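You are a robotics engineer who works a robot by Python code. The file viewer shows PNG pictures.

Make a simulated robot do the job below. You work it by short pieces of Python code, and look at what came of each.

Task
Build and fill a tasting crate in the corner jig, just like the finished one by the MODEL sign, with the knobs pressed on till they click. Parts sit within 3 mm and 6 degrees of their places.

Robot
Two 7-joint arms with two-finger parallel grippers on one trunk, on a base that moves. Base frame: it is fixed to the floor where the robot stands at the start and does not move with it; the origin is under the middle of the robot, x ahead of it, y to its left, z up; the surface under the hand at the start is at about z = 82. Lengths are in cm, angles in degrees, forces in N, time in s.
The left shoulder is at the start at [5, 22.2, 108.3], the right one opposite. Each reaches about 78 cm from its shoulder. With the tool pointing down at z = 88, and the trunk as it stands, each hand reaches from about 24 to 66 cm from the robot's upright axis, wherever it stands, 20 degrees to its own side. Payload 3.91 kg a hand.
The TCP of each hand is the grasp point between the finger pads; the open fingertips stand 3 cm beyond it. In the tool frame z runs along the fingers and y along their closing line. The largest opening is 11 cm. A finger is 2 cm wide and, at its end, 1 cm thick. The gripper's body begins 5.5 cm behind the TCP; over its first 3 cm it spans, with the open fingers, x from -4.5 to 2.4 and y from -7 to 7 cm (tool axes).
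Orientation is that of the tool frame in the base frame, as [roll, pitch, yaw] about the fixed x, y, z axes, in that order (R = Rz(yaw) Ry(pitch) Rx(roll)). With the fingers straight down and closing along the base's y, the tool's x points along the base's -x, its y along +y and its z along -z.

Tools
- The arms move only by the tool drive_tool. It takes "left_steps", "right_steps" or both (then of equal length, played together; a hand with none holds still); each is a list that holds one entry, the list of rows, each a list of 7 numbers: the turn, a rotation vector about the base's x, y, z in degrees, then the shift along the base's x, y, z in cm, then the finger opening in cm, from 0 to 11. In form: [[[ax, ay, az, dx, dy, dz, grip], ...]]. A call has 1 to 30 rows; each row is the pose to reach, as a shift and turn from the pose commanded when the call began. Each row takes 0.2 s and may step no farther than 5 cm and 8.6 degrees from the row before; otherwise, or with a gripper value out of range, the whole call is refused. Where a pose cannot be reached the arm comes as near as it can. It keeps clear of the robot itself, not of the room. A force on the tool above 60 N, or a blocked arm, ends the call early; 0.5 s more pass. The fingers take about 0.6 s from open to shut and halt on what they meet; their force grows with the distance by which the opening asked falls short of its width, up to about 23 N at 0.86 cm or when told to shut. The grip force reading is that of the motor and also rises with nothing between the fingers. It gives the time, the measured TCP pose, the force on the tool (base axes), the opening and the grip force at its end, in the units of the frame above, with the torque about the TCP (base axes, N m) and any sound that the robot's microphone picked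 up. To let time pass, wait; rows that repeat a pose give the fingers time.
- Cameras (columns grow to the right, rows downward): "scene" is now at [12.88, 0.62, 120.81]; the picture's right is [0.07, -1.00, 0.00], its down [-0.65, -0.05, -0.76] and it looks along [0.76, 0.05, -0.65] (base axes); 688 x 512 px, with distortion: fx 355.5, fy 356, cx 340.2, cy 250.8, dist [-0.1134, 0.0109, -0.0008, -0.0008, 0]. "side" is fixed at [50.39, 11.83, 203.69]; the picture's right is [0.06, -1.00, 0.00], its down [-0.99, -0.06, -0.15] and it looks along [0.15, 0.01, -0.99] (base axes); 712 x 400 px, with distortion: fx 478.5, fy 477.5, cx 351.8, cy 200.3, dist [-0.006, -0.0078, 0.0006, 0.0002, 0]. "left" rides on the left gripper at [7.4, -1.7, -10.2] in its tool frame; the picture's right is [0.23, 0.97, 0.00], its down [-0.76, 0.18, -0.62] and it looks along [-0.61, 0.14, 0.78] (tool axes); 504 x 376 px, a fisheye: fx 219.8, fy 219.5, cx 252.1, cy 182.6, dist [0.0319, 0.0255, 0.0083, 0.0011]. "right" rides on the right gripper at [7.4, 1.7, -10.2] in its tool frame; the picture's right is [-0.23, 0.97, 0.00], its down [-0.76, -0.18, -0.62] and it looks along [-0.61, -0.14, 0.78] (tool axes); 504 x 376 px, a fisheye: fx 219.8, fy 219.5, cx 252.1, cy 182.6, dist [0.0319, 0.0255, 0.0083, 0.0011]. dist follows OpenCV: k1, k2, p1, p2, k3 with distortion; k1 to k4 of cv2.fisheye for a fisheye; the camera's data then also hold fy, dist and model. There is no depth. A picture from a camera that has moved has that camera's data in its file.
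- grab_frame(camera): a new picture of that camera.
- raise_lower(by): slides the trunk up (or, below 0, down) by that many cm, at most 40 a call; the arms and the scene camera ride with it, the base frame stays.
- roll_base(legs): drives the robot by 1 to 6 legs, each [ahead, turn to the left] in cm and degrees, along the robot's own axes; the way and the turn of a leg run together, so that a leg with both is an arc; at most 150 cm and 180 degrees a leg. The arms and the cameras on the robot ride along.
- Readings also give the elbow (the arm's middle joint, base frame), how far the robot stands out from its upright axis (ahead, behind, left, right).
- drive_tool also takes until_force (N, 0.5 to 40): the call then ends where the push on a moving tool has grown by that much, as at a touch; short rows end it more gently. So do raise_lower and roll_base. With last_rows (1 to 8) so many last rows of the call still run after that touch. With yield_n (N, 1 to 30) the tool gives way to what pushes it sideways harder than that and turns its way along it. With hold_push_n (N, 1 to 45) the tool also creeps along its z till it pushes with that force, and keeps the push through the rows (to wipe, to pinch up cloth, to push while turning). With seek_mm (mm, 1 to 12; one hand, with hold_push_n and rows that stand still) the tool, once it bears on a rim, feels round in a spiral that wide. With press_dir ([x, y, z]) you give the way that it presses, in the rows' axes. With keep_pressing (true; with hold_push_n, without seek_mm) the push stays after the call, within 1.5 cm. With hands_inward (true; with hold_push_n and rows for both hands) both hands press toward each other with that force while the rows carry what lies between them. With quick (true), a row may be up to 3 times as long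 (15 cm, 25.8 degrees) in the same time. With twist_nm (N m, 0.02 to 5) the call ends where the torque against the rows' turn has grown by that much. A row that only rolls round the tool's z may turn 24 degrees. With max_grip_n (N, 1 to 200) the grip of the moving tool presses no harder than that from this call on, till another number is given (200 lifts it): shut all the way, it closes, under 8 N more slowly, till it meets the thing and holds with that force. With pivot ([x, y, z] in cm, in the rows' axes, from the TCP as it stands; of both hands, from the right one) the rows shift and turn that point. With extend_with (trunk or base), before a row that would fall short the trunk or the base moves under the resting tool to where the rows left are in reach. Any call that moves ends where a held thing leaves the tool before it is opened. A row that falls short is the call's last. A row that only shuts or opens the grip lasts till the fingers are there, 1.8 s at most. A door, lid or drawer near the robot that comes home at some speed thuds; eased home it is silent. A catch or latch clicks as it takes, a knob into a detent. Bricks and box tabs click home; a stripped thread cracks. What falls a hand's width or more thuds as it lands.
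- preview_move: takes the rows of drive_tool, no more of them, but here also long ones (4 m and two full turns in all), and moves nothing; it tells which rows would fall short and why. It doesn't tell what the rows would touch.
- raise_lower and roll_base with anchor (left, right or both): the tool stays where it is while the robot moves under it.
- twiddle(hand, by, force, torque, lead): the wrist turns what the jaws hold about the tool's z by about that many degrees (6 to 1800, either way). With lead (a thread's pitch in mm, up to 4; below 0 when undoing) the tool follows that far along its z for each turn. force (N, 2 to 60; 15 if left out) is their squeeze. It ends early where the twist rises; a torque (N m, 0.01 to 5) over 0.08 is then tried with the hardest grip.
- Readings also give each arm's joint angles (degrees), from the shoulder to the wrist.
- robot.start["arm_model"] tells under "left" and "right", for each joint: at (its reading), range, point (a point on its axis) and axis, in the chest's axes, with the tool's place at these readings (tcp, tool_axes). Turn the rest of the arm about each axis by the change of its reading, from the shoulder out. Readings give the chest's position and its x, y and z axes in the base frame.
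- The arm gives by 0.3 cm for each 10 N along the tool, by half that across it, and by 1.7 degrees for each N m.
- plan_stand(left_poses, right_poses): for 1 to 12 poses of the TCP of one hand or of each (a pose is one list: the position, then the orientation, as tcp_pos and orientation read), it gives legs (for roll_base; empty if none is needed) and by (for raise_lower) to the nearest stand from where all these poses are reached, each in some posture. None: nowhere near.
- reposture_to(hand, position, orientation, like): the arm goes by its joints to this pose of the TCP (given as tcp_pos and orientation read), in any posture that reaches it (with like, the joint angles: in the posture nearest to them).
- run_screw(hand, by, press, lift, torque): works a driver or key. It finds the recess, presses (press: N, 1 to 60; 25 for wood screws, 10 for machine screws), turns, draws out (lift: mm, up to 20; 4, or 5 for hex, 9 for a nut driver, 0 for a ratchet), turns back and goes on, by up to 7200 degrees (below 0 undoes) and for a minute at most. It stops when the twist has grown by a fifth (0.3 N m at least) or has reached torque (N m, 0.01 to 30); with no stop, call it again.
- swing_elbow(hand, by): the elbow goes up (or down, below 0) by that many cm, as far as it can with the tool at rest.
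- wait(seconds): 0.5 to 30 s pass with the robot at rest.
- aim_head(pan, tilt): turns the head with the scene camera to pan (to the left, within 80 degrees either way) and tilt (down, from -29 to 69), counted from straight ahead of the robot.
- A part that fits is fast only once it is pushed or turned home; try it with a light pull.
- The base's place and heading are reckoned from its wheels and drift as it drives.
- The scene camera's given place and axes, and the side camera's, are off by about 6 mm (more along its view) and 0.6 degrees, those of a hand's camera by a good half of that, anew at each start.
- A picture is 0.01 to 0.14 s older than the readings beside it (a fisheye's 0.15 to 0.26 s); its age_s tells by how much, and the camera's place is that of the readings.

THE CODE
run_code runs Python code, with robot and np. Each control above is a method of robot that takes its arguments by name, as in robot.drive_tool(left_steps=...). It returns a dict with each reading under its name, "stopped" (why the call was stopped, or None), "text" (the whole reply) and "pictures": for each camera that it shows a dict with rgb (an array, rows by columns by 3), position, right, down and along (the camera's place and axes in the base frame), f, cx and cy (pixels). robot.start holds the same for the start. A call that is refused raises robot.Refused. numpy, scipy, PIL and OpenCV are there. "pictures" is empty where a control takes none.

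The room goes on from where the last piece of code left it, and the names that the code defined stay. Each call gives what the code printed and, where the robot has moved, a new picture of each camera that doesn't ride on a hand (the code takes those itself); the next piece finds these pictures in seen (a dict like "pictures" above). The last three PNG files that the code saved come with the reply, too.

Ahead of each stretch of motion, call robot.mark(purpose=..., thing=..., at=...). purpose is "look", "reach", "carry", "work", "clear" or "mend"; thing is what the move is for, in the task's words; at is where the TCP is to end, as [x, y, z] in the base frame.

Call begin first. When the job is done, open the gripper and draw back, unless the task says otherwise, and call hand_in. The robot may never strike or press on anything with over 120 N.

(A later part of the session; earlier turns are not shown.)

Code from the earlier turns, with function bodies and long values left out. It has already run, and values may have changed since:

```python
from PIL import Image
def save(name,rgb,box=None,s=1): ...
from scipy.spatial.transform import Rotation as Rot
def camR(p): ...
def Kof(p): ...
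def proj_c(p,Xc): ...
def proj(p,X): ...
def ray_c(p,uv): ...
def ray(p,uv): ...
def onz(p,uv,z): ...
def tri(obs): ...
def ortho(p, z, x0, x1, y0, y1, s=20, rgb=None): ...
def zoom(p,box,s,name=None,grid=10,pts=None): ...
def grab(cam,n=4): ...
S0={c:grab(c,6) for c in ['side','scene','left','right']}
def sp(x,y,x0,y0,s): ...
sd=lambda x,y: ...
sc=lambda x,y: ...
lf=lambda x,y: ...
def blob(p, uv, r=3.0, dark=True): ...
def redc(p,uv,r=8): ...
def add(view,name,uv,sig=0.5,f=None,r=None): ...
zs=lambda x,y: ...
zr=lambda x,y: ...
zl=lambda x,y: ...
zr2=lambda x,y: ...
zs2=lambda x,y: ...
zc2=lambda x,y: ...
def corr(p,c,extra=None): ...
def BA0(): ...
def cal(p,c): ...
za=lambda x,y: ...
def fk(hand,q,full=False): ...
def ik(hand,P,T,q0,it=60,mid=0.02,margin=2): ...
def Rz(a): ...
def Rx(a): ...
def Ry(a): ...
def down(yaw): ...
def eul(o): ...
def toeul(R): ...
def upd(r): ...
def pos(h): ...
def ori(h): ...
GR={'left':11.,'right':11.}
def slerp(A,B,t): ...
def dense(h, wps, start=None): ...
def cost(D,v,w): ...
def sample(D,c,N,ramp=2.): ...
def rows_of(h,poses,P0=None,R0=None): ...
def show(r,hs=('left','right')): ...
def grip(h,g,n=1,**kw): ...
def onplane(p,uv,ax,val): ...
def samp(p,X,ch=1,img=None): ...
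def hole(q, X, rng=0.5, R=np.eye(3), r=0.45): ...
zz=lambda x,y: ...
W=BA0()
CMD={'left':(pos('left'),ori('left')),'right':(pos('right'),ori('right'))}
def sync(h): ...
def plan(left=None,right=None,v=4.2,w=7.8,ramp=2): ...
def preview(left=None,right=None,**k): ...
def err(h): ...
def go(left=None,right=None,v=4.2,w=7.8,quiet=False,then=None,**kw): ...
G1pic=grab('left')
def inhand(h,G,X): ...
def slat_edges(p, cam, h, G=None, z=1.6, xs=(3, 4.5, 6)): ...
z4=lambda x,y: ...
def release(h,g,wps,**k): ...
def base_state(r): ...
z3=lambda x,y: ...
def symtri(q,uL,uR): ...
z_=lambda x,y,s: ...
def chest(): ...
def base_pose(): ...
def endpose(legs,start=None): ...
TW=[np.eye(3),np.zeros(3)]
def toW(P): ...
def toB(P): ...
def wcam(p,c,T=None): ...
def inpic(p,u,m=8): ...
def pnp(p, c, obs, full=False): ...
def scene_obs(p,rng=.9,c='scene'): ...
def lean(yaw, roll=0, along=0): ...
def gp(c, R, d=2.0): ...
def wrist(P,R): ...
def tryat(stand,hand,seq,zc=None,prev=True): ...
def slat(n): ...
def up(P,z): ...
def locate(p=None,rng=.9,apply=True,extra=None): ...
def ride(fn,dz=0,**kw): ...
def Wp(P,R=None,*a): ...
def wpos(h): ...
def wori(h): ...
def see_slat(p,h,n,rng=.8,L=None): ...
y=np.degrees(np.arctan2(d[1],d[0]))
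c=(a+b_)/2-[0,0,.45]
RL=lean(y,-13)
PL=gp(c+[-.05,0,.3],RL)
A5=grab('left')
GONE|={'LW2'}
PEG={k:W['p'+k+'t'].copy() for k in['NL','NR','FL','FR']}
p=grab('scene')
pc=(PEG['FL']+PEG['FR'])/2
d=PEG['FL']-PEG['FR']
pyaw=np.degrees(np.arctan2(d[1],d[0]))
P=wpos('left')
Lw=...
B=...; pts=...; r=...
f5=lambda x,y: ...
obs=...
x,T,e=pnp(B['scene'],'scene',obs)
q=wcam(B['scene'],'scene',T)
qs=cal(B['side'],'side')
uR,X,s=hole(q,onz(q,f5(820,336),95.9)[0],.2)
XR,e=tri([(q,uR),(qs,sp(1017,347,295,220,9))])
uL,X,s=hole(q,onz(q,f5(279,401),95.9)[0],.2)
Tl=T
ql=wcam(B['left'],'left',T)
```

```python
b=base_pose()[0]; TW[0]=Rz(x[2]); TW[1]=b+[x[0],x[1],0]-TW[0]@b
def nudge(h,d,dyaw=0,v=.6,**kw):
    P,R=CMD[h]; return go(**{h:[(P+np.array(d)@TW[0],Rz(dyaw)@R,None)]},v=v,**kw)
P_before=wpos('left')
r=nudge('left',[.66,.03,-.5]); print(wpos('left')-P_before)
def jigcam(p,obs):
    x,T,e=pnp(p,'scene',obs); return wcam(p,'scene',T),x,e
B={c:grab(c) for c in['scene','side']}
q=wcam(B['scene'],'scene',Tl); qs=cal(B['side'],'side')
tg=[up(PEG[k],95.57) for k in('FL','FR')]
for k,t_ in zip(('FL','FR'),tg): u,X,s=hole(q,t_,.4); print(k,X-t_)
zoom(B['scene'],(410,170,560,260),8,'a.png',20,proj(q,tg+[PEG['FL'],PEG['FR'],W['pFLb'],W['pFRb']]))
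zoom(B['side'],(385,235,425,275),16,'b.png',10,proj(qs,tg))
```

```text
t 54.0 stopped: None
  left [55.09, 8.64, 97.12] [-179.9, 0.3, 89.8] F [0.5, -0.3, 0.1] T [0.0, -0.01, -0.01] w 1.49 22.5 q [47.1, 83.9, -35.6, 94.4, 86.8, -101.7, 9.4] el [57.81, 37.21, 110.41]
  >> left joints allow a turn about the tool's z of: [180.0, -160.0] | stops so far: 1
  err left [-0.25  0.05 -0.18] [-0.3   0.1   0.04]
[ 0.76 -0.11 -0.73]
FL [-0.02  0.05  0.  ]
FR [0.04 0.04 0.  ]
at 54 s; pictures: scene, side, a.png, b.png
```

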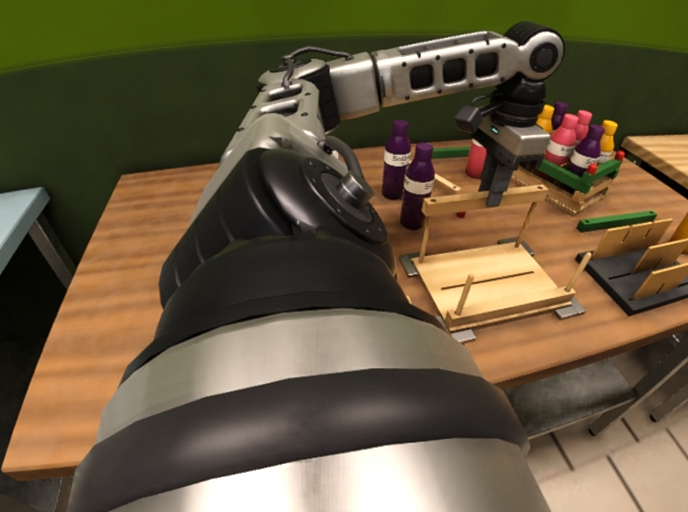

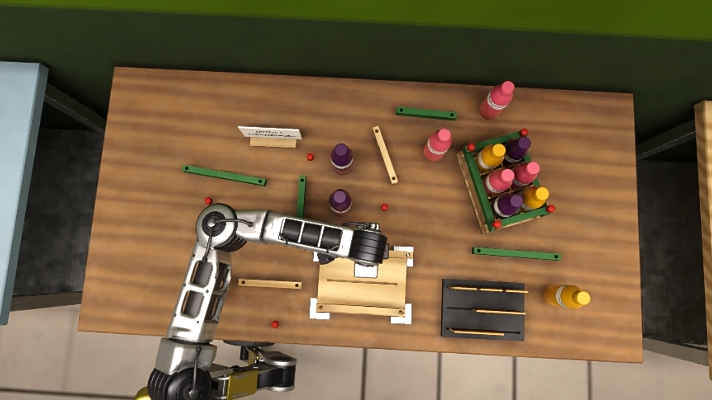

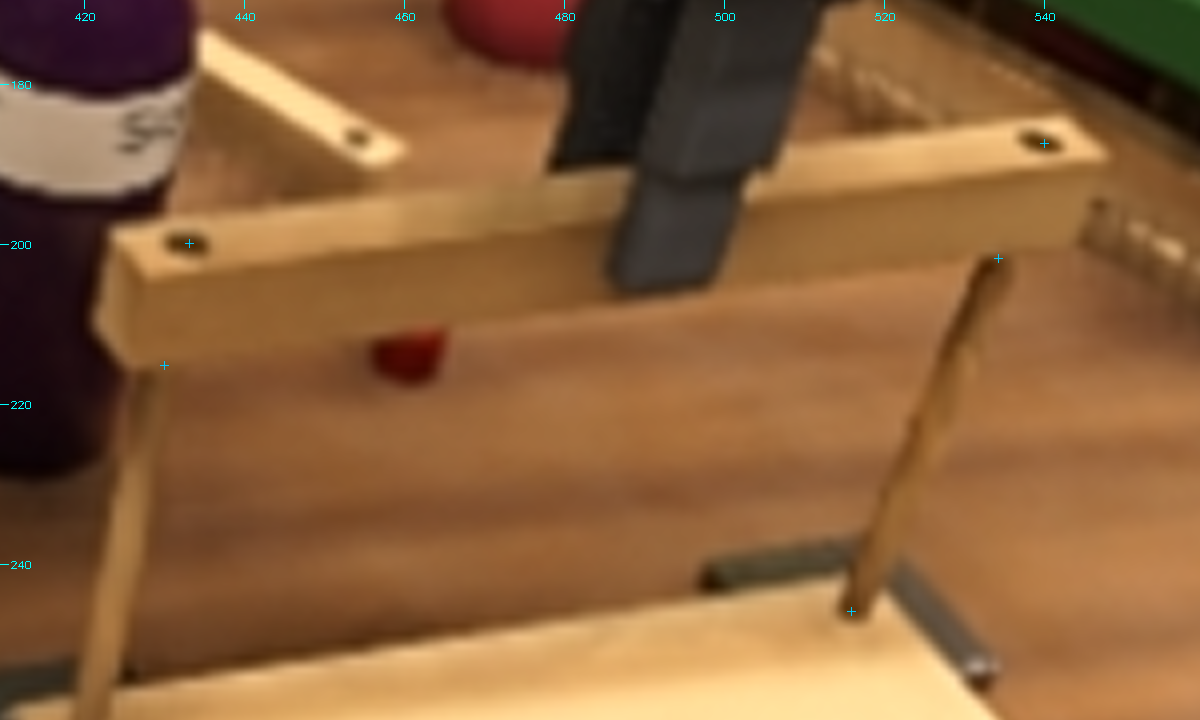

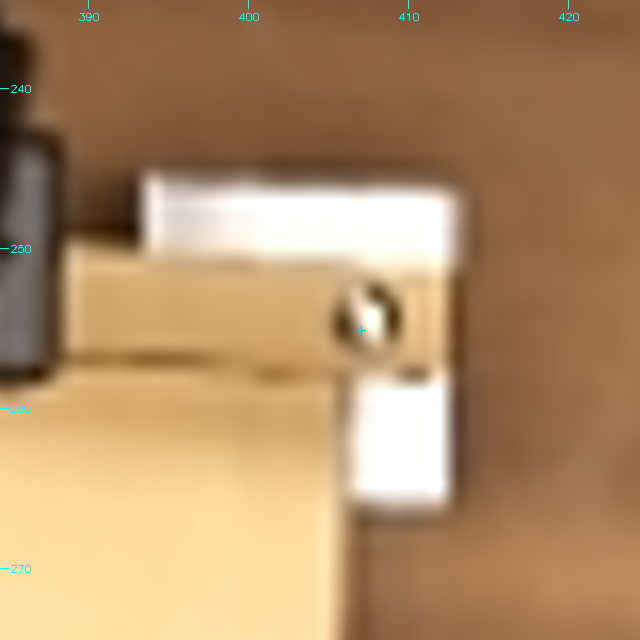

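```python
def slide(h,d,dz,uf=6,dyaw=0,v=.9):
    P,R=CMD[h]; d=np.array([d[0],d[1],0])@TW[0]; R2=Rz(dyaw)@R
    return go(**{h:[(P+d-[0,0,.25],R2,None,.1,.25),(P+d-[0,0,1.6],None,None,.1,.5),(P+d-[0,0,dz],None,None)]},v=v,until_force=uf)
r=slide('left',(-.09,.03),10.5)
```

```text
t 59.0 stopped: None
  left [55.05, 8.71, 86.99] [179.9, 0.1, 89.5] F [-0.1, 1.1, 4.5] T [-0.04, -0.04, -0.01] w 1.49 23.4 q [35.5, 83.7, -42.4, 93.8, 84.4, -83.6, 9.4] el [57.75, 37.43, 109.35]
  >> left joints allow a turn about the tool's z of: [180.0, -160.0] | stops so far: 1
  err left [-0.2   0.09  0.19] [-0.1  -0.1  -0.26]
at 59 s; pictures: scene, side
```

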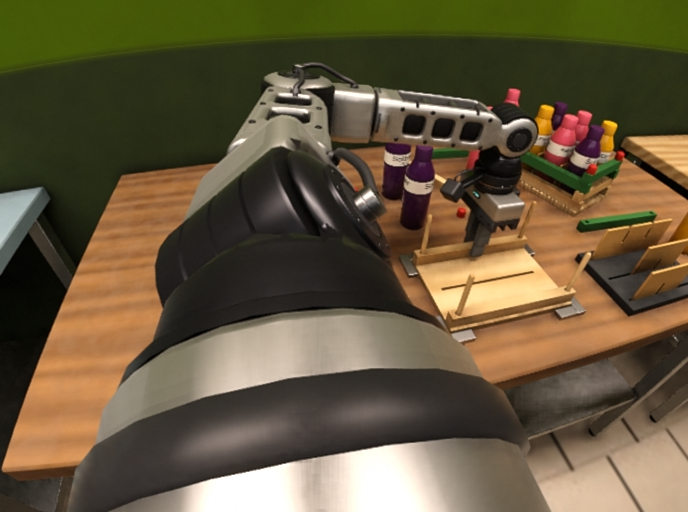

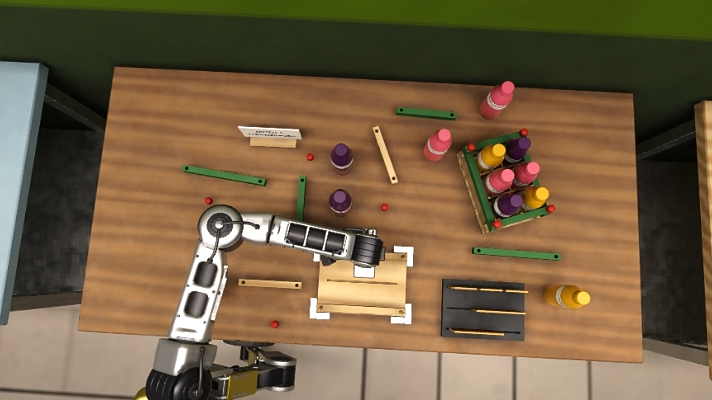

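```python
robot.mark(purpose='clear',thing='long wooden slat',at=[54.9,9,105])
P=wpos('left'); sync('left')
def shoulder(stand,hand,zc): return np.array([stand[0],stand[1],zc])+Rz(stand[2])@np.array([5,22.22*(1 if hand=='left' else -1),0])
def sl(n,off=0,roll=0,along=0,flip=0):
    c,y=slat(n); y+=180*flip; R=lean(y,roll,along); c=c+off*down(y)[:,0]; return gp(c,R),R
D=lambda x,y,z: (np.array([x,y,z],float),down(0))
TL={'SW1':sl('SW1'),'SW1up':D(46.7,31.7,94),'SW2':sl('SW2',-2,0,-10),'LG1':sl('LG1'),'SG1':sl('SG1'),'K2':D(66.7,49.4,85.5),'K4':D(79.5,24.2,85.5),'left':D(48.3,18.7,94),'NR':D(41.7,-.5,95),'far':D(54.9,9,93)}
TR={'LG2':sl('LG2',3),'DL':D(48.2,-21,91),'D1':D(38.2,-18.5,91),'near':D(41.7,9,98),'mid':D(48.3,12,100)}
best=[]
for zc in(108,112.5):
  for y0 in np.arange(-4,20,1.):
    for th in np.arange(-50,-10,2.):
        s=(6.6,y0,th); ds={k:np.linalg.norm(wrist(*v)-shoulder(s,'left',zc)) for k,v in TL.items()}; ds.update({k:np.linalg.norm(wrist(*v)-shoulder(s,'right',zc)) for k,v in TR.items()})
        best.append((min(min(58.2-d,(d-22.7)/2) for d in ds.values()),zc,y0,th,ds))
for zc in (108,112.5):
    for b in sorted([b for b in best if b[1]==zc],key=lambda b:-b[0])[:3]: print(round(b[0],2),b[1:4],{k:round(v,1) for k,v in b[4].items()})
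r=release('left',3.4,[Wp(up(P,97),None,None,4),Wp((52,12,106),down(70))])
```

```text
0.03 (108, np.float64(6.0), np.float64(-28.0)) {'SW1': np.float64(26.8), 'SW1up': np.float64(27.1), 'SW2': np.float64(58.1), 'LG1': np.float64(56.7), 'SG1': np.float64(45.2), 'K2': np.float64(52.4), 'K4': np.float64(58.2), 'left': np.float64(27.7), 'NR': np.float64(31.8), 'far': np.float64(36.6), 'LG2': np.float64(57.9), 'DL': np.float64(47.9), 'D1': np.float64(37.8), 'near': np.float64(48.9), 'mid': np.float64(56.4)}
0.01 (108, np.float64(5.0), np.float64(-28.0)) {'SW1': np.float64(27.1), 'SW1up': np.float64(27.4), 'SW2': np.float64(57.7), 'LG1': np.float64(57.1), 'SG1': np.float64(45.2), 'K2': np.float64(52.9), 'K4': np.float64(58.2), 'left': np.float64(27.5), 'NR': np.float64(31.1), 'far': np.float64(36.2), 'LG2': np.float64(57.7), 'DL': np.float64(47.8), 'D1': np.float64(37.7), 'near': np.float64(49.5), 'mid': np.float64(56.9)}
-0.03 (108, np.float64(4.0), np.float64(-28.0)) {'SW1': np.float64(27.5), 'SW1up': np.float64(27.8), 'SW2': np.float64(57.4), 'LG1': np.float64(57.5), 'SG1': np.float64(45.3), 'K2': np.float64(53.4), 'K4': np.float64(58.2), 'left': np.float64(27.4), 'NR': np.float64(30.3), 'far': np.float64(35.9), 'LG2': np.float64(57.6), 'DL': np.float64(47.8), 'D1': np.float64(37.7), 'near': np.float64(50.0), 'mid': np.float64(57.4)}
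-0.38 (112.5, np.float64(2.0), np.float64(-30.0)) {'SW1': np.float64(28.9), 'SW1up': np.float64(27.9), 'SW2': np.float64(56.5), 'LG1': np.float64(58.6), 'SG1': np.float64(45.6), 'K2': np.float64(54.8), 'K4': np.float64(58.3), 'left': np.float64(26.3), 'NR': np.float64(27.6), 'far': np.float64(34.3), 'LG2': np.float64(58.5), 'DL': np.float64(48.5), 'D1': np.float64(38.5), 'near': np.float64(51.0), 'mid': np.float64(58.3)}
-0.41 (112.5, np.float64(6.0), np.float64(-28.0)) {'SW1': np.float64(27.7), 'SW1up': np.float64(26.6), 'SW2': np.float64(58.5), 'LG1': np.float64(57.2), 'SG1': np.float64(45.7), 'K2': np.float64(52.9), 'K4': np.float64(58.6), 'left': np.float64(27.2), 'NR': np.float64(31.3), 'far': np.float64(36.4), 'LG2': np.float64(58.3), 'DL': np.float64(47.9), 'D1': np.float64(37.8), 'near': np.float64(48.3), 'mid': np.float64(55.7)}
-0.43 (112.5, np.float64(5.0), np.float64(-28.0)) {'SW1': np.float64(28.0), 'SW1up': np.float64(27.0), 'SW2': np.float64(58.2), 'LG1': np.float64(57.6), 'SG1': np.float64(45.8), 'K2': np.float64(53.4), 'K4': np.float64(58.6), 'left': np.float64(27.1), 'NR': np.float64(30.5), 'far': np.float64(36.0), 'LG2': np.float64(58.1), 'DL': np.float64(47.9), 'D1': np.float64(37.7), 'near': np.float64(48.8), 'mid': np.float64(56.2)}
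t 61.9 stopped: None
  left [51.99, 11.37, 105.92] [-179.9, 0.0, 69.8] F [0.8, 0.1, -0.2] T [0.0, -0.01, -0.02] w 3.42 0.0 q [75.7, 84.6, -49.9, 100.5, 93.7, -115.8, -2.3] el [58.0, 36.74, 112.39]
  >> left joints allow a turn about the tool's z of: [170.0, -170.0] | stops so far: 1
  err [-0.03 -0.21 -0.08] [0.03 0.09 0.53]
at 62 s; pictures: scene, side
```

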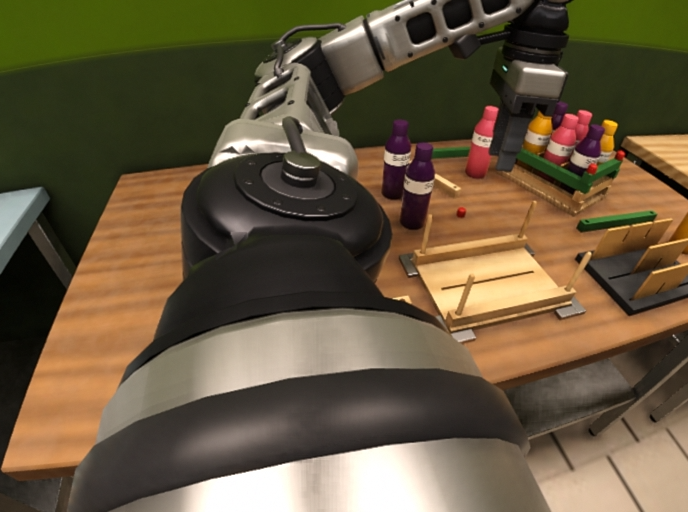

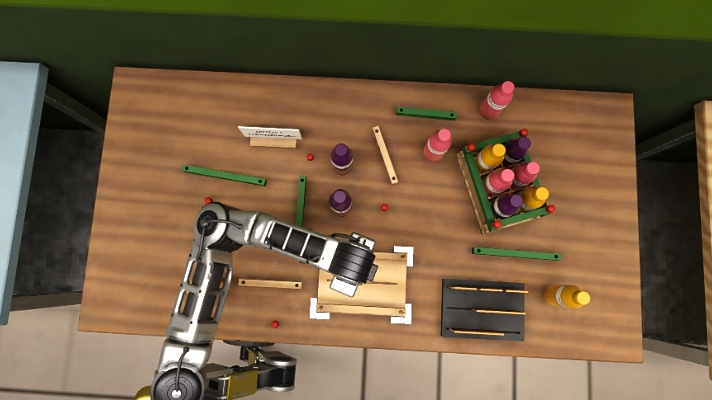

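```python
robot.mark(purpose='reach',thing='short wooden slat',at=[46.7,31.7,85.5])
r=ride(robot.roll_base,legs=[[43.3,1.8],[0,60.5]])
r=upd(robot.aim_head(pan=30,tilt=45))
p,T=locate(rng=1.2,apply=False)
```

```text
t 67.3 stopped: None
  left [59.72, 26.48, 105.9] [-179.9, 0.1, 131.0] F [-0.6, -0.9, -0.1] T [0.0, 0.0, 0.0] w 3.42 0.0 q [75.5, 84.7, -49.7, 100.5, 93.8, -115.6, -2.7] el [40.62, 44.0, 112.54]
  right [17.65, -31.91, 117.19] [179.6, 0.1, 134.7] F [0.2, -0.2, 0.2] T [0.0, -0.01, 0.04] w 7.01 0.0 q [132.6, 63.3, -85.3, 119.0, -49.4, 115.3, -98.7] el [-3.81, -45.56, 122.5]
  >> stops so far: 1
{'robot x, y, heading': [6.2, 3.63, -30.2], 'stands out': [39.7, 29.3, 57.3, 54.2], 'chest position': [6.14, 3.8, 112.15], 'chest axes': [[0.8649, -0.502, 0.0001], [0.502, 0.8649, 0.0002], [-0.0002, -0.0001, 1.0]], 'trunk travel left (down, up)': [-36.3, 11.9], 'head pan, tilt': [78.0, 42.0]}
corr [-0.02 -0.02  0.44 -0.03 -0.   -0.01] rms 0.11 ['K1', 'K2', 'K3', 'K4', 'LG1b', 'LG2a', 'LG2b', 'SG1a', 'SG1b', 'SW1a', 'SW1b', 'SW2a']
true base [6.18 3.61] -29.760446969113325
at 69 s; pictures: scene, side
```

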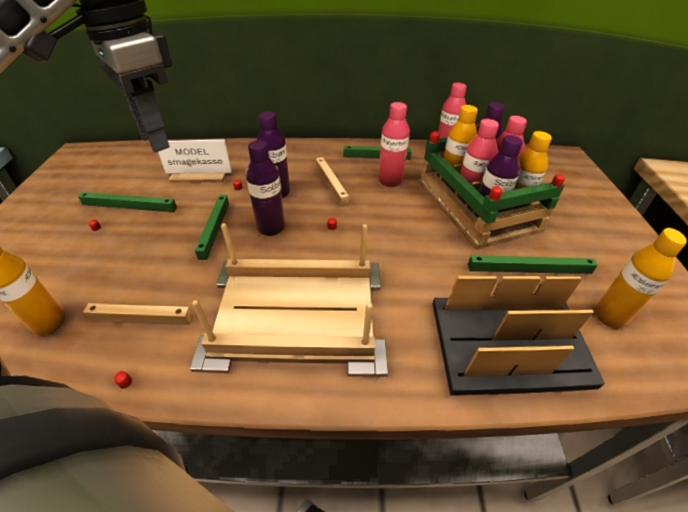

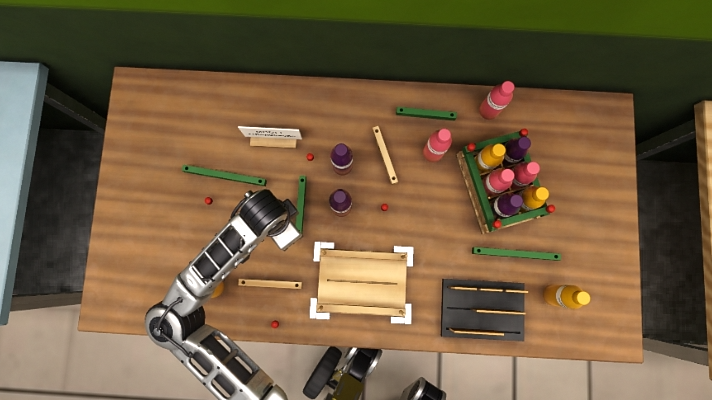

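```python
p,T=locate(p); Tl=T
def pick_slat(h,n,off=0,roll=0,along=0,flip=0,via=(),zup=97,dz=0,op=3.8):
    c,y=slat(n); y=y+180*flip; R=lean(y,roll,along); P=gp(c+off*down(y)[:,0]+[0,0,dz],R)
    wp=list(via)+[Wp(up(P,zup),R,op,4),Wp(P+[0,0,3],R,op,1),Wp(P,R,op,1,.45)]
    return wp,P,R
wp,P,R=pick_slat('left','SW1',off=-.7,dz=-.05); print(P,toeul(R))
r=preview(wp)
if 'every row' in r['text']:
    robot.mark(purpose='reach',thing='short wooden slat',at=list(P))
    r=go(wp,then={'left':0}); GONE|={'SW1'}
    A=grab('left'); print(slat_edges(A,'left','left',z=1.55,xs=(2.5,4,5.3)))
    q=wcam(A,'left'); u,X,s=hole(q,W['SW1a'],.5); print(X-W['SW1a'],s,'in tool',wori('left').T@(X-wpos('left')))
    zoom(A,(100,0,420,240),3,'a.png',20,[u])
```

```text
corr [-0.02 -0.03  0.45 -0.03 -0.   -0.01] rms 0.11 ['K1', 'K2', 'K3', 'K4', 'LG1b', 'LG2a', 'LG2b', 'SG1a', 'SG1b', 'SW1a', 'SW1b', 'SW2a']
true base [6.18 3.6 ] -29.752955916780238
[46.64 31.   85.55] [180.     0.    90.07]
11 rows: every row is in reach
t 71.9 stopped: None
  left [46.86, 30.71, 85.64] [179.8, -0.1, 89.5] F [-0.4, -0.4, 0.3] T [0.0, 0.02, -0.02] w 1.51 22.9 q [64.8, 112.6, -90.0, 130.6, 81.4, -66.2, -40.4] el [28.43, 49.39, 116.18]
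  >> left joints allow a turn about the tool's z of: [130.0, -210.0] | stops so far: 1
  err left [-0.01  0.    0.09] [ 0.1  -0.2  -0.12]
[[-0.87  0.73]
 [-0.99  0.73]
 [-0.86  0.72]]
[-0.13  0.    0.  ] 110.41195 in tool [ 7.29 -0.15  1.6 ]
at 72 s; pictures: scene, side, a.png
```

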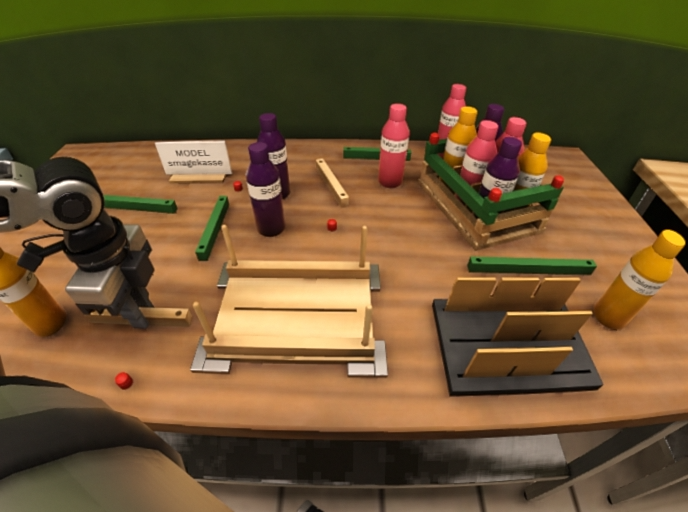

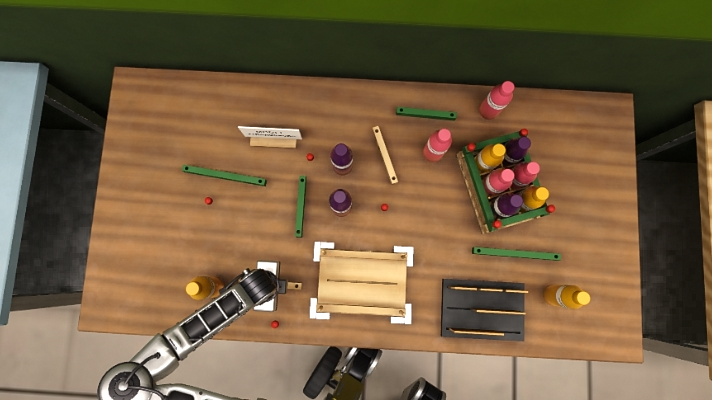

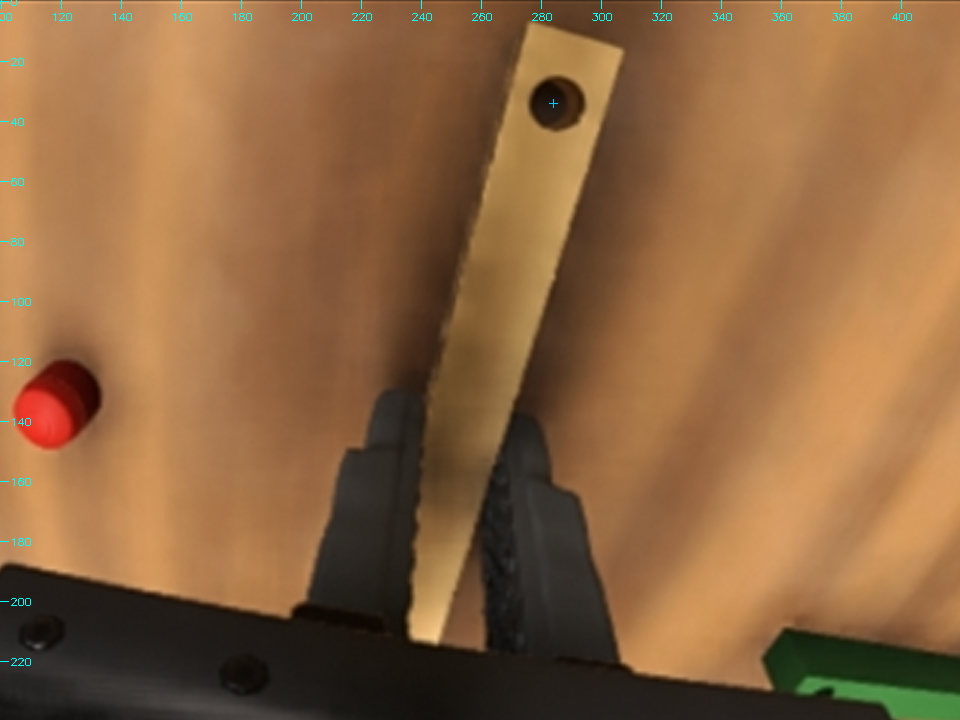

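```python
HELD={}
def hold(h,xc,ztop,L,along=0):
    # slat's middle (top face) in the tool frame; 'along' is the tool's lean
    S=Ry(along)   # slat axes (x along, z down) in the tool frame
    HELD[h]=dict(c=S@np.array([xc,0,ztop]),S=S,L=L)
def holes_now(h):
    d=HELD[h]; return np.array([wpos(h)+wori(h)@(d['c']+s*d['S'][:,0]*d['L']/2) for s in(1,-1)])
def over(h,ka,kb,ztop):
    # pose with the slat's +x hole over peg ka and its top face at ztop
    d=HELD[h]; v=PEG[ka]-PEG[kb]; R=down(np.degrees(np.arctan2(v[1],v[0])))@d['S'].T
    return up((PEG[ka]+PEG[kb])/2,ztop)-R@d['c'],R
def check(h,ka,kb,T=None,rng=.45,sbox=None):
    B={c:grab(c) for c in[h,'scene','side']}; H=holes_now(h)
    q=wcam(B['scene'],'scene'); qs=cal(B['side'],'side'); out=[]
    for k,X in zip((ka,kb),H):
        u,Xc,s=hole(q,X,rng); us,Xs,ss=hole(qs,X,rng); Xt,e=tri([(q,u),(qs,us)])
        print(k,'reading',(X-PEG[k])[:2],'z %.2f'%X[2],'| scene',(Xc-PEG[k])[:2],round(s),'| side',(Xs-PEG[k])[:2],round(ss),'| tri',(Xt-PEG[k])[:2],'z %.2f'%Xt[2],e[0]); out.append((u,us))
    tg=[up(PEG[k],X[2]) for k,X in zip((ka,kb),H)]
    u=proj(q,np.r_[H,[up(v,83) for v in PEG.values()],list(PEG.values())]); lo=np.maximum((u.min(0)-18).astype(int),0); hi=(u.max(0)+18).astype(int)
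    zoom(B['scene'],(lo[0],lo[1],hi[0],hi[1]),5.5,'a.png',20,proj(q,tg+list(PEG.values())))
    zoom(B['side'],(300,228,430,338),9,'b.png',20,proj(qs,tg))
    qh=wcam(B[h],h); zoom(B[h],(60,0,460,250),3,'c.png',20,proj(qh,list(PEG.values())+[W['gL'],W['gR']]+list(H)))
    return B
hold('left',7.29-6.61,1.6,13.22)
P,R=over('left','FL','NL',95.7); print(P,toeul(R))
P0_=wpos('left')
Lw=[Wp(up(P0_,97),down(88),None,5),Wp((47,26,100.5),down(45),None,5),Wp(P+[0,0,2.2],R,None,1.5),Wp(P,R,None,1,.5)]
r=preview(Lw)
if 'every row' in r['text']:
    robot.mark(purpose='carry',thing='short wooden slat',at=[P[0],P[1],89])
    r=go(Lw); B=check('left','FL','NL')
```

```text
[47.62 18.69 97.3 ] [180.     0.    -0.21]
16 rows: every row is in reach
t 75.5 stopped: None
  left [47.73, 18.42, 97.3] [-180.0, -0.1, -0.7] F [-0.3, 0.1, 1.0] T [0.0, -0.05, 0.0] w 1.51 22.8 q [66.4, 90.3, -55.6, 134.4, 97.6, -97.6, -106.0] el [38.28, 45.54, 112.54]
  >> left joints allow a turn about the tool's z of: [60.0, -270.0] | stops so far: 1
  err left [-0.03  0.03  0.  ] [-0.   -0.1  -0.05]
FL reading [-0.01  0.02] z 95.71 | scene [-0.18 -0.2 ] 17 | side [ 0.02 -0.03] 107 | tri [ 0.05 -0.05] z 95.53 [-0.3  0.1]
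NL reading [-0.04  0.03] z 95.69 | scene [0.19 0.04] 146 | side [-0.13 -0.02] 38 | tri [-0.08 -0.08] z 95.98 [-0.5  0.2]
at 76 s; pictures: scene, side, a.png, b.png, c.png
```

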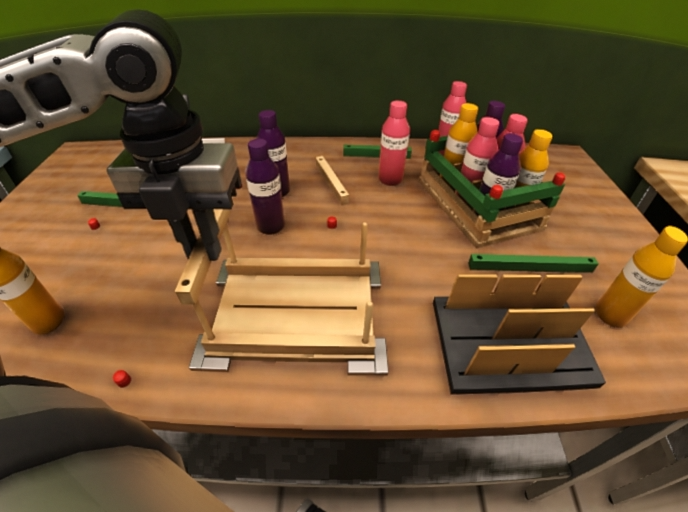

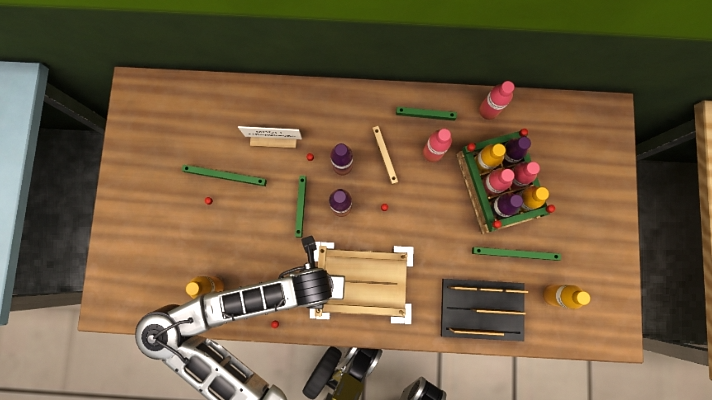

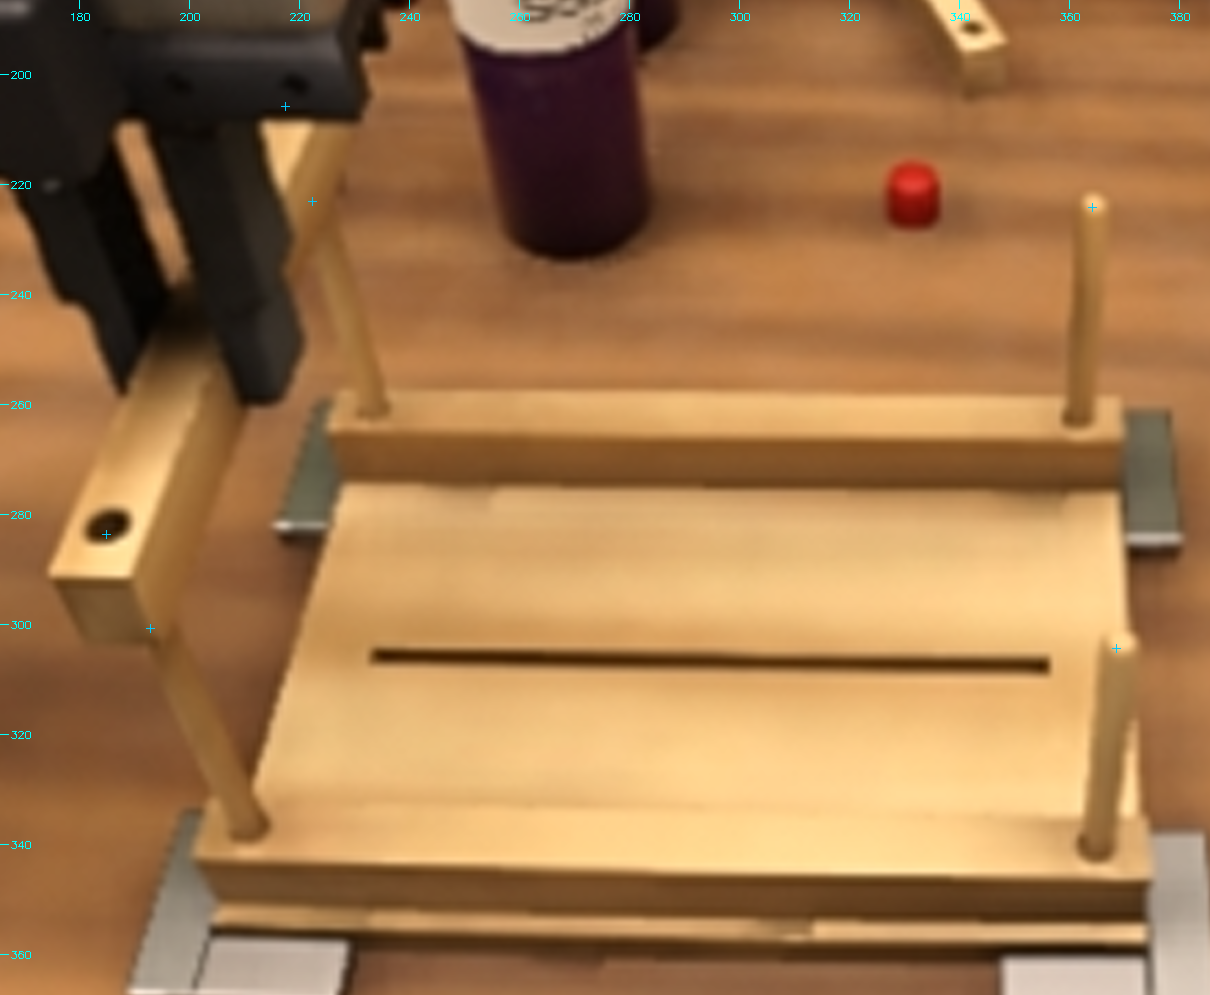

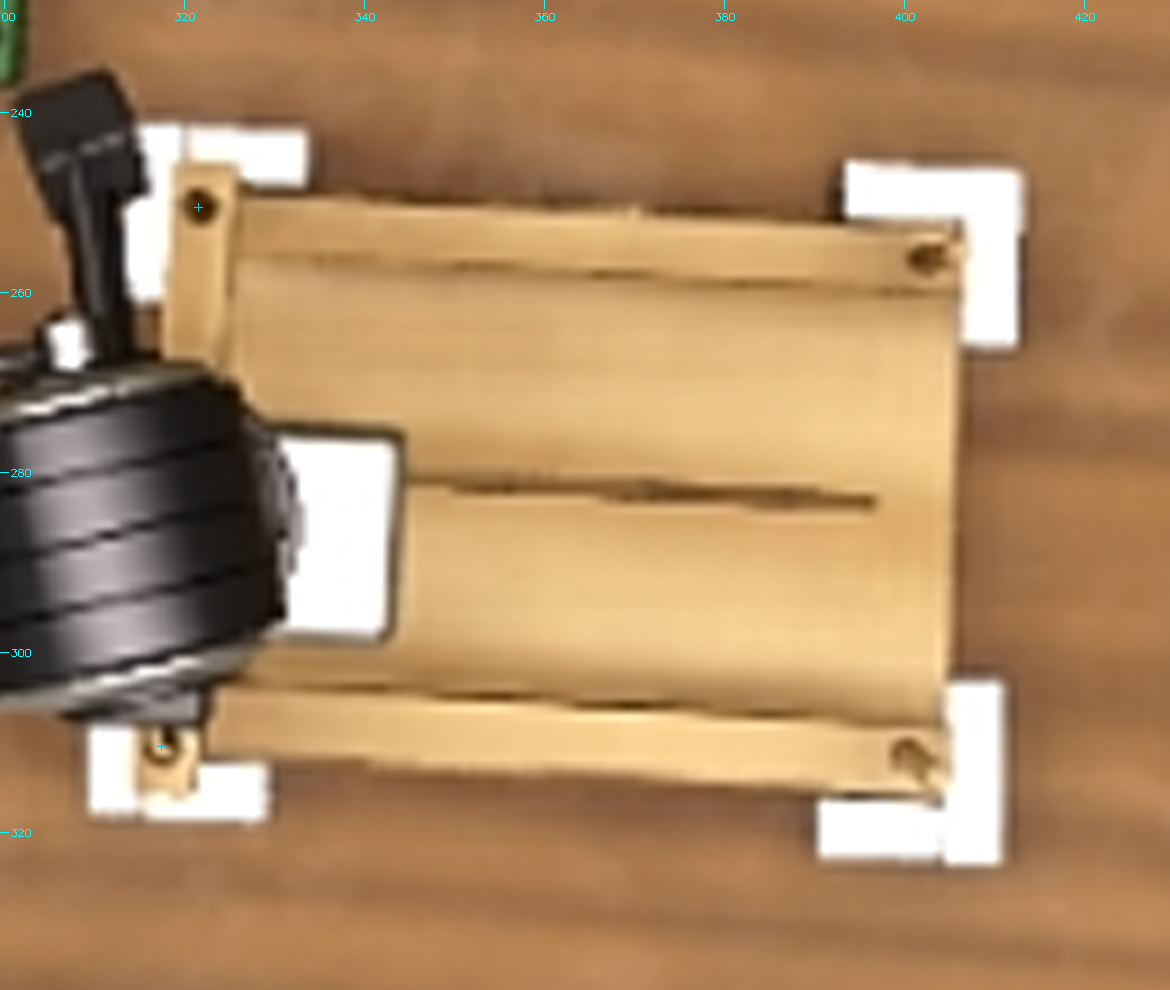

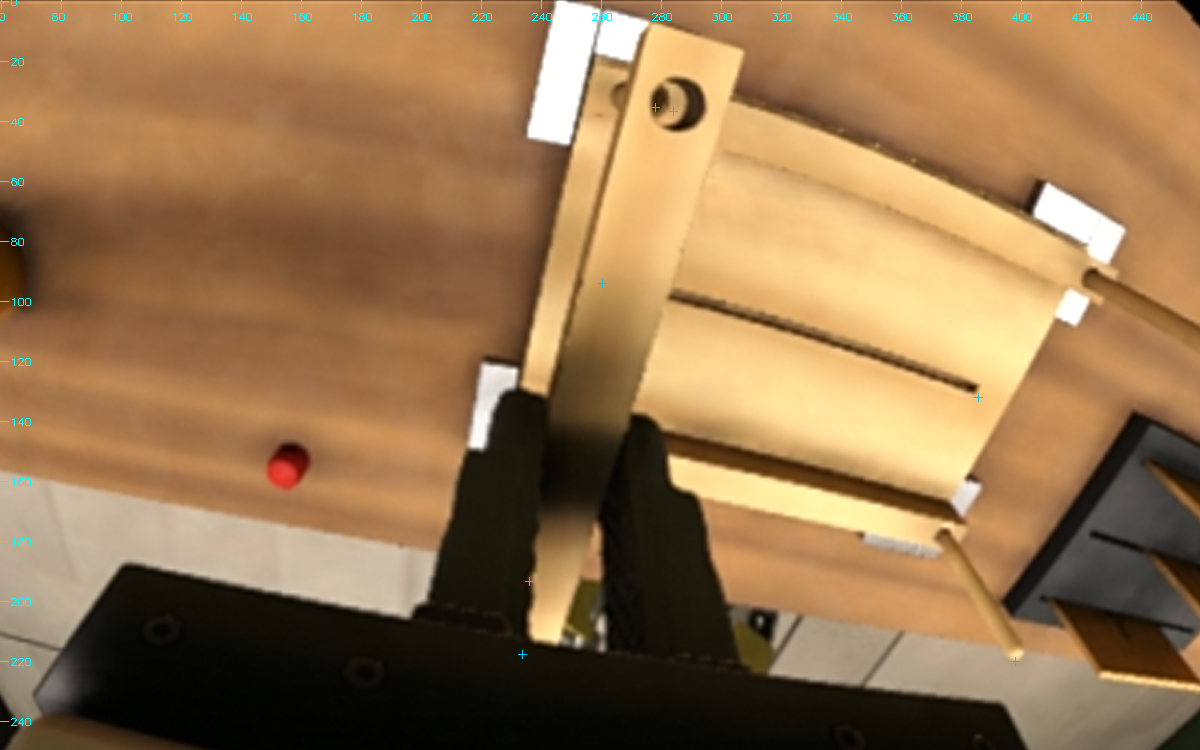

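```python
r=slide('left',(0,0),8.55)
```

```text
t 79.6 stopped: None
  left [47.72, 18.43, 88.98] [-179.8, -0.2, -0.6] F [0.1, 0.0, 4.2] T [0.01, 0.02, 0.03] w 1.51 23.2 q [55.3, 90.3, -64.8, 134.4, 83.3, -83.1, -105.9] el [38.13, 45.4, 111.59]
  >> left joints allow a turn about the tool's z of: [60.0, -270.0] | stops so far: 1
  err left [-0.04  0.04  0.23] [ 0.2  -0.2   0.05]
at 80 s; pictures: scene, side
```

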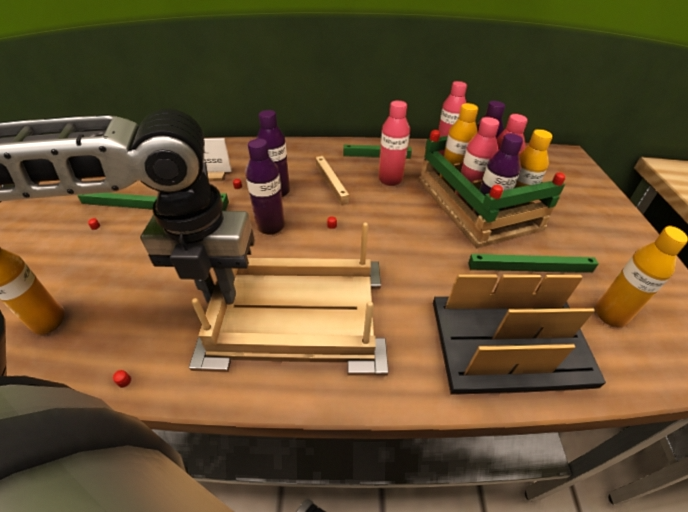

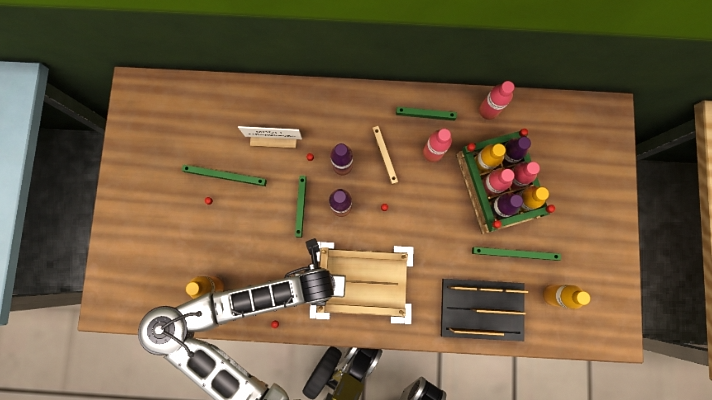

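```python
# the hand cameras' pose in the tool frame (as given with the pictures)
CT={}
for h in('left','right'):
    s=1 if h=='left' else -1; ps=[]
    p=S0[h]; R0=eul(robot.start[h+'_orientation']); CT[h]=(R0.T@camR(p),R0.T@(p['position']-np.array(robot.start[h+'_tcp_pos']))); print(h,CT[h][1],CT[h][0].T.round(3).tolist())
p=B['left']; R0=ori('left')
def toolcam(p,h):
    q=dict(p); q['position']=CT[h][1]; q['right'],q['down'],q['along']=CT[h][0].T; return cal(q,h)
p=grab('left',1); print(ori('left').T@(p['position']-pos('left')),(ori('left').T@camR(p)).T.round(3).tolist())
def clear_then(h,g,zup,purpose_thing=None):
    robot.mark(purpose='clear',thing=purpose_thing,at=list(up(wpos(h),zup)))
    P=toW(CMD[h][0]); return release(h,g,[Wp(up(P,zup),None,None)])
def release_go(h,g,wps,then=None,**k):
    GR[h]=g; pl=plan(**{h:wps},**k)[h]; pl=[(CMD[h][0],CMD[h][1],g)]+pl
    if then is not None: pl.append((pl[-1][0],pl[-1][1],then))
    N=len(pl); nc=int(np.ceil(N/30)); cuts=np.linspace(0,N,nc+1).round().astype(int)
    for a,b in zip(cuts[:-1],cuts[1:]):
        r=upd(robot.drive_tool(**{h+'_steps':[rows_of(h,pl[a:b],*CMD[h])]})); CMD[h]=pl[b-1][:2]; GR[h]=float(pl[b-1][2])
        if r['stopped'] or 'out of reach' in r['text']: sync(h); break
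    show(r,[h]); print('  err',*err(h)); return r
r=clear_then('left',3.4,96.5,'short wooden slat')
wp,P,R=pick_slat('left','SW2',off=-2,along=-12,via=[Wp((52,13,102),down(5),3.8,6),Wp((68,2,101),lean(18,0,-8),3.8,6)],zup=95); print(P)
wp[2]=Wp(P-R[:,2]*9,R,3.8,4); wp[3]=Wp(P-R[:,2]*3,R,3.8,1)
r=preview(wp)
if 'every row' in r['text']:
    robot.mark(purpose='reach',thing='short wooden slat',at=list(P))
    r=go(wp,then={'left':0}); GONE|={'SW2'}
    A=grab('left'); q=wcam(A,'left'); u,X,s=hole(q,W['SW2b'],.5); print(X-W['SW2b'],s,'in tool',wori('left').T@(X-wpos('left')))
    zoom(A,(100,0,420,240),3,'a.png',20,[u])
```

```text
left [  7.62  -1.69 -10.13] [[0.228, 0.974, 0.001], [-0.761, 0.179, -0.623], [-0.607, 0.141, 0.782]]
right [  7.67   1.78 -10.2 ] [[-0.226, 0.974, -0.0], [-0.761, -0.177, -0.625], [-0.609, -0.141, 0.781]]
[  7.49  -1.63 -10.01] [[0.227, 0.974, -0.003], [-0.762, 0.176, -0.624], [-0.607, 0.144, 0.782]]
t 81.7 stopped: None
  left [47.77, 18.12, 96.53] [-179.9, -0.2, -0.6] F [-0.2, -0.2, 0.0] T [-0.02, -0.01, 0.02] w 3.4 0.0 q [63.6, 89.9, -54.6, 134.6, 96.1, -96.4, -105.5] el [38.46, 45.11, 112.16]
  >> left joints allow a turn about the tool's z of: [60.0, -270.0] | stops so far: 1
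  err [ 0.01 -0.27  0.03] [ 0.1  -0.2   0.05]
[78.65  3.98 85.55]
15 rows: every row is in reach
t 85.4 stopped: None
  left [78.75, 3.48, 85.58] [-179.9, -11.8, 21.3] F [-0.1, 0.3, 0.3] T [-0.01, -0.02, 0.0] w 1.48 22.8 q [78.4, 28.0, -77.7, 35.7, 68.3, -79.5, -120.3] el [51.13, 17.91, 106.62]
  >> left joints allow a turn about the tool's z of: [50.0, -300.0] | stops so far: 1
  err left [0.08 0.04 0.03] [ 0.02  0.22 -0.17]
[ 0.04 -0.05  0.  ] 151.54108 in tool [8.47 0.05 3.34]
at 85 s; pictures: scene, side, a.png
```

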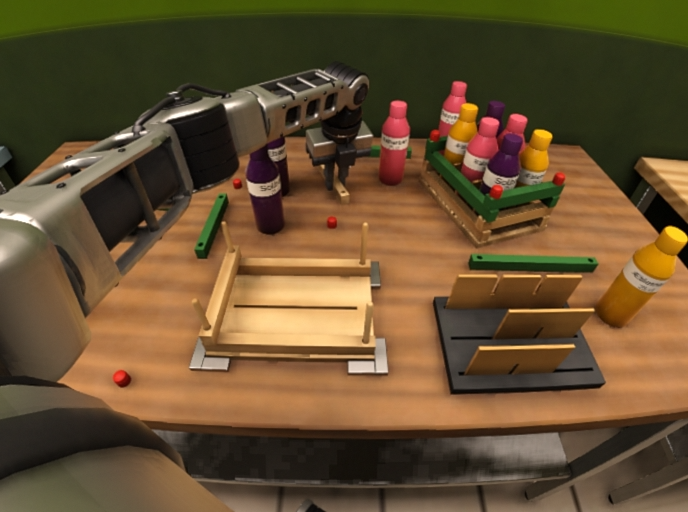

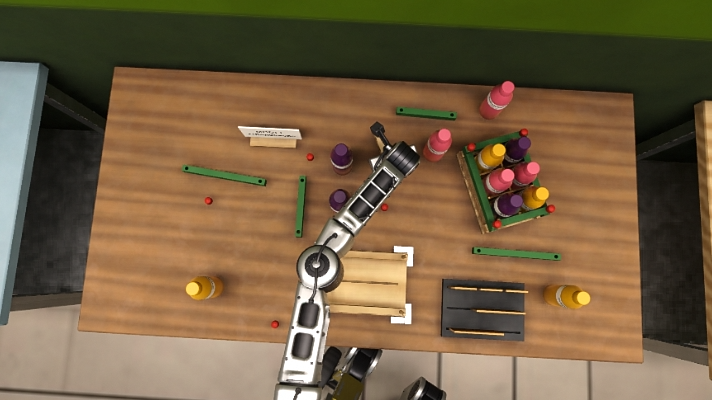

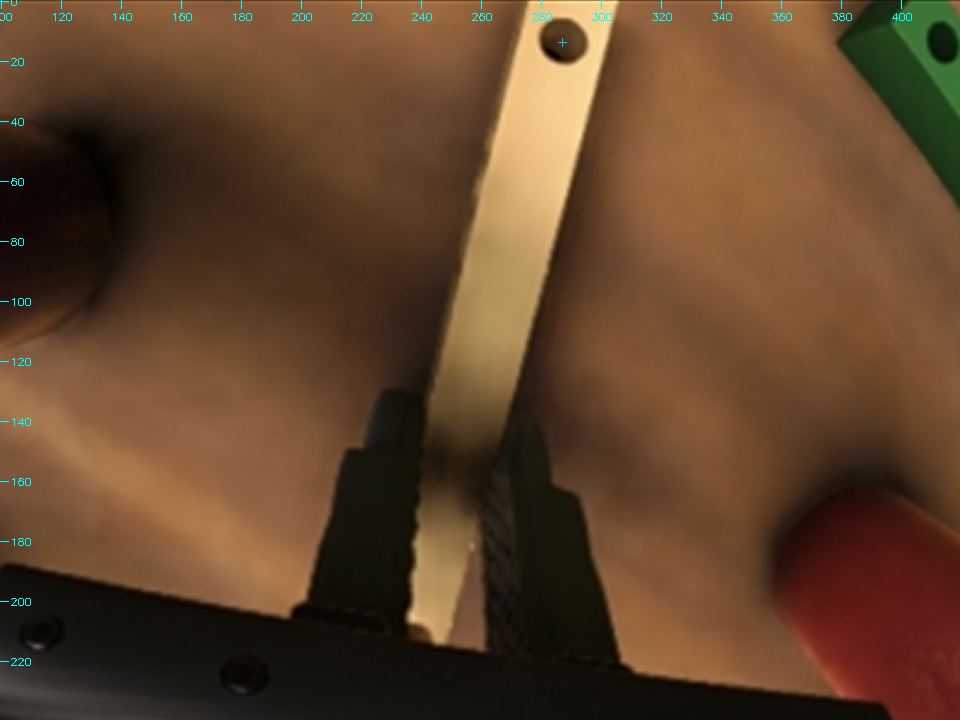

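```python
for h,s in(('left',1),('right',-1)):
    M=np.array([[0.2277*s,0.9737,0],[-0.7615,0.178*s,-0.6233],[-0.607,0.1419*s,0.7819]]).T; u_,_,vt=np.linalg.svd(M); CT[h]=(u_@vt,np.array([7.4,-1.7*s,-10.2]))
def picpose(p,h):
    R=camR(p)@CT[h][0].T; return p['position']-R@CT[h][1],R
def picerr(p,h):
    P,R=picpose(p,h); return P-CMD[h][0],np.degrees(Rot.from_matrix(R@CMD[h][1].T).as_rotvec())
print('pic-cmd',picerr(A,'left'),'read-cmd',err('left'))
def held_from_pic(p,h,X,L,along=0):
    P,R=picpose(p,h); t=(TW[0]@R).T@(X-toW(P)); s=Ry(along).T@t; print('hole in slat axes',s); hold(h,s[0]-L/2,s[2],L,along)
held_from_pic(A,'left',X,13.22,-12)
P,R=over('left','FR','NR',95.7); print(P,toeul(R))
P0_=wpos('left')
Lw=[Wp(P0_+[-2,-.8,11],None,None,5),Wp((62,0.5,100),R,None,5),Wp(P+[0,0,2.2],R,None,1.5),Wp(P,R,None,1,.5)]
r=preview(Lw)
if 'every row' in r['text']:
    robot.mark(purpose='carry',thing='short wooden slat',at=[P[0],P[1],89])
    r=go(Lw); B=check('left','FR','NR'); print('pic-cmd',picerr(B['left'],'left'))
```

```text
pic-cmd (array([-0.08, -0.1 , -0.02]), array([-0.  ,  0.26, -0.21])) read-cmd (array([0.08, 0.04, 0.03]), array([ 0.02,  0.22, -0.17]))
hole in slat axes [ 9.19 -0.03  1.45]
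[45.71 -0.55 97.15] [180.   -12.     0.01]
13 rows: every row is in reach
t 88.4 stopped: None
  left [45.68, -0.73, 97.24] [179.7, -12.0, -0.1] F [0.5, 0.6, -0.4] T [0.0, 0.01, 0.01] w 1.48 22.6 q [91.0, 45.2, -81.9, 127.5, 84.6, -100.8, -69.2] el [50.85, 26.39, 112.37]
  >> left joints allow a turn about the tool's z of: [100.0, -240.0] | stops so far: 1
  err left [-0.01  0.11  0.09] [-0.29  0.    0.27]
FR reading [-0.05  0.14] z 95.79 | scene [0.33 0.37] 4 | side [-0.08 -0.12] 82 | tri [-0.1   0.16] z 96.14 [ 1.9 -0.2]
NR reading [0.03 0.08] z 95.79 | scene [-0.2  -0.14] 124 | side [ 0.  -0.2] 22 | tri [-0.02 -0.19] z 95.58 [ 0.3 -0. ]
pic-cmd (array([-0.1 , -0.05, -0.02]), array([-0.18,  0.  ,  0.2 ]))
at 88 s; pictures: scene, side, a.png, b.png, c.png
```

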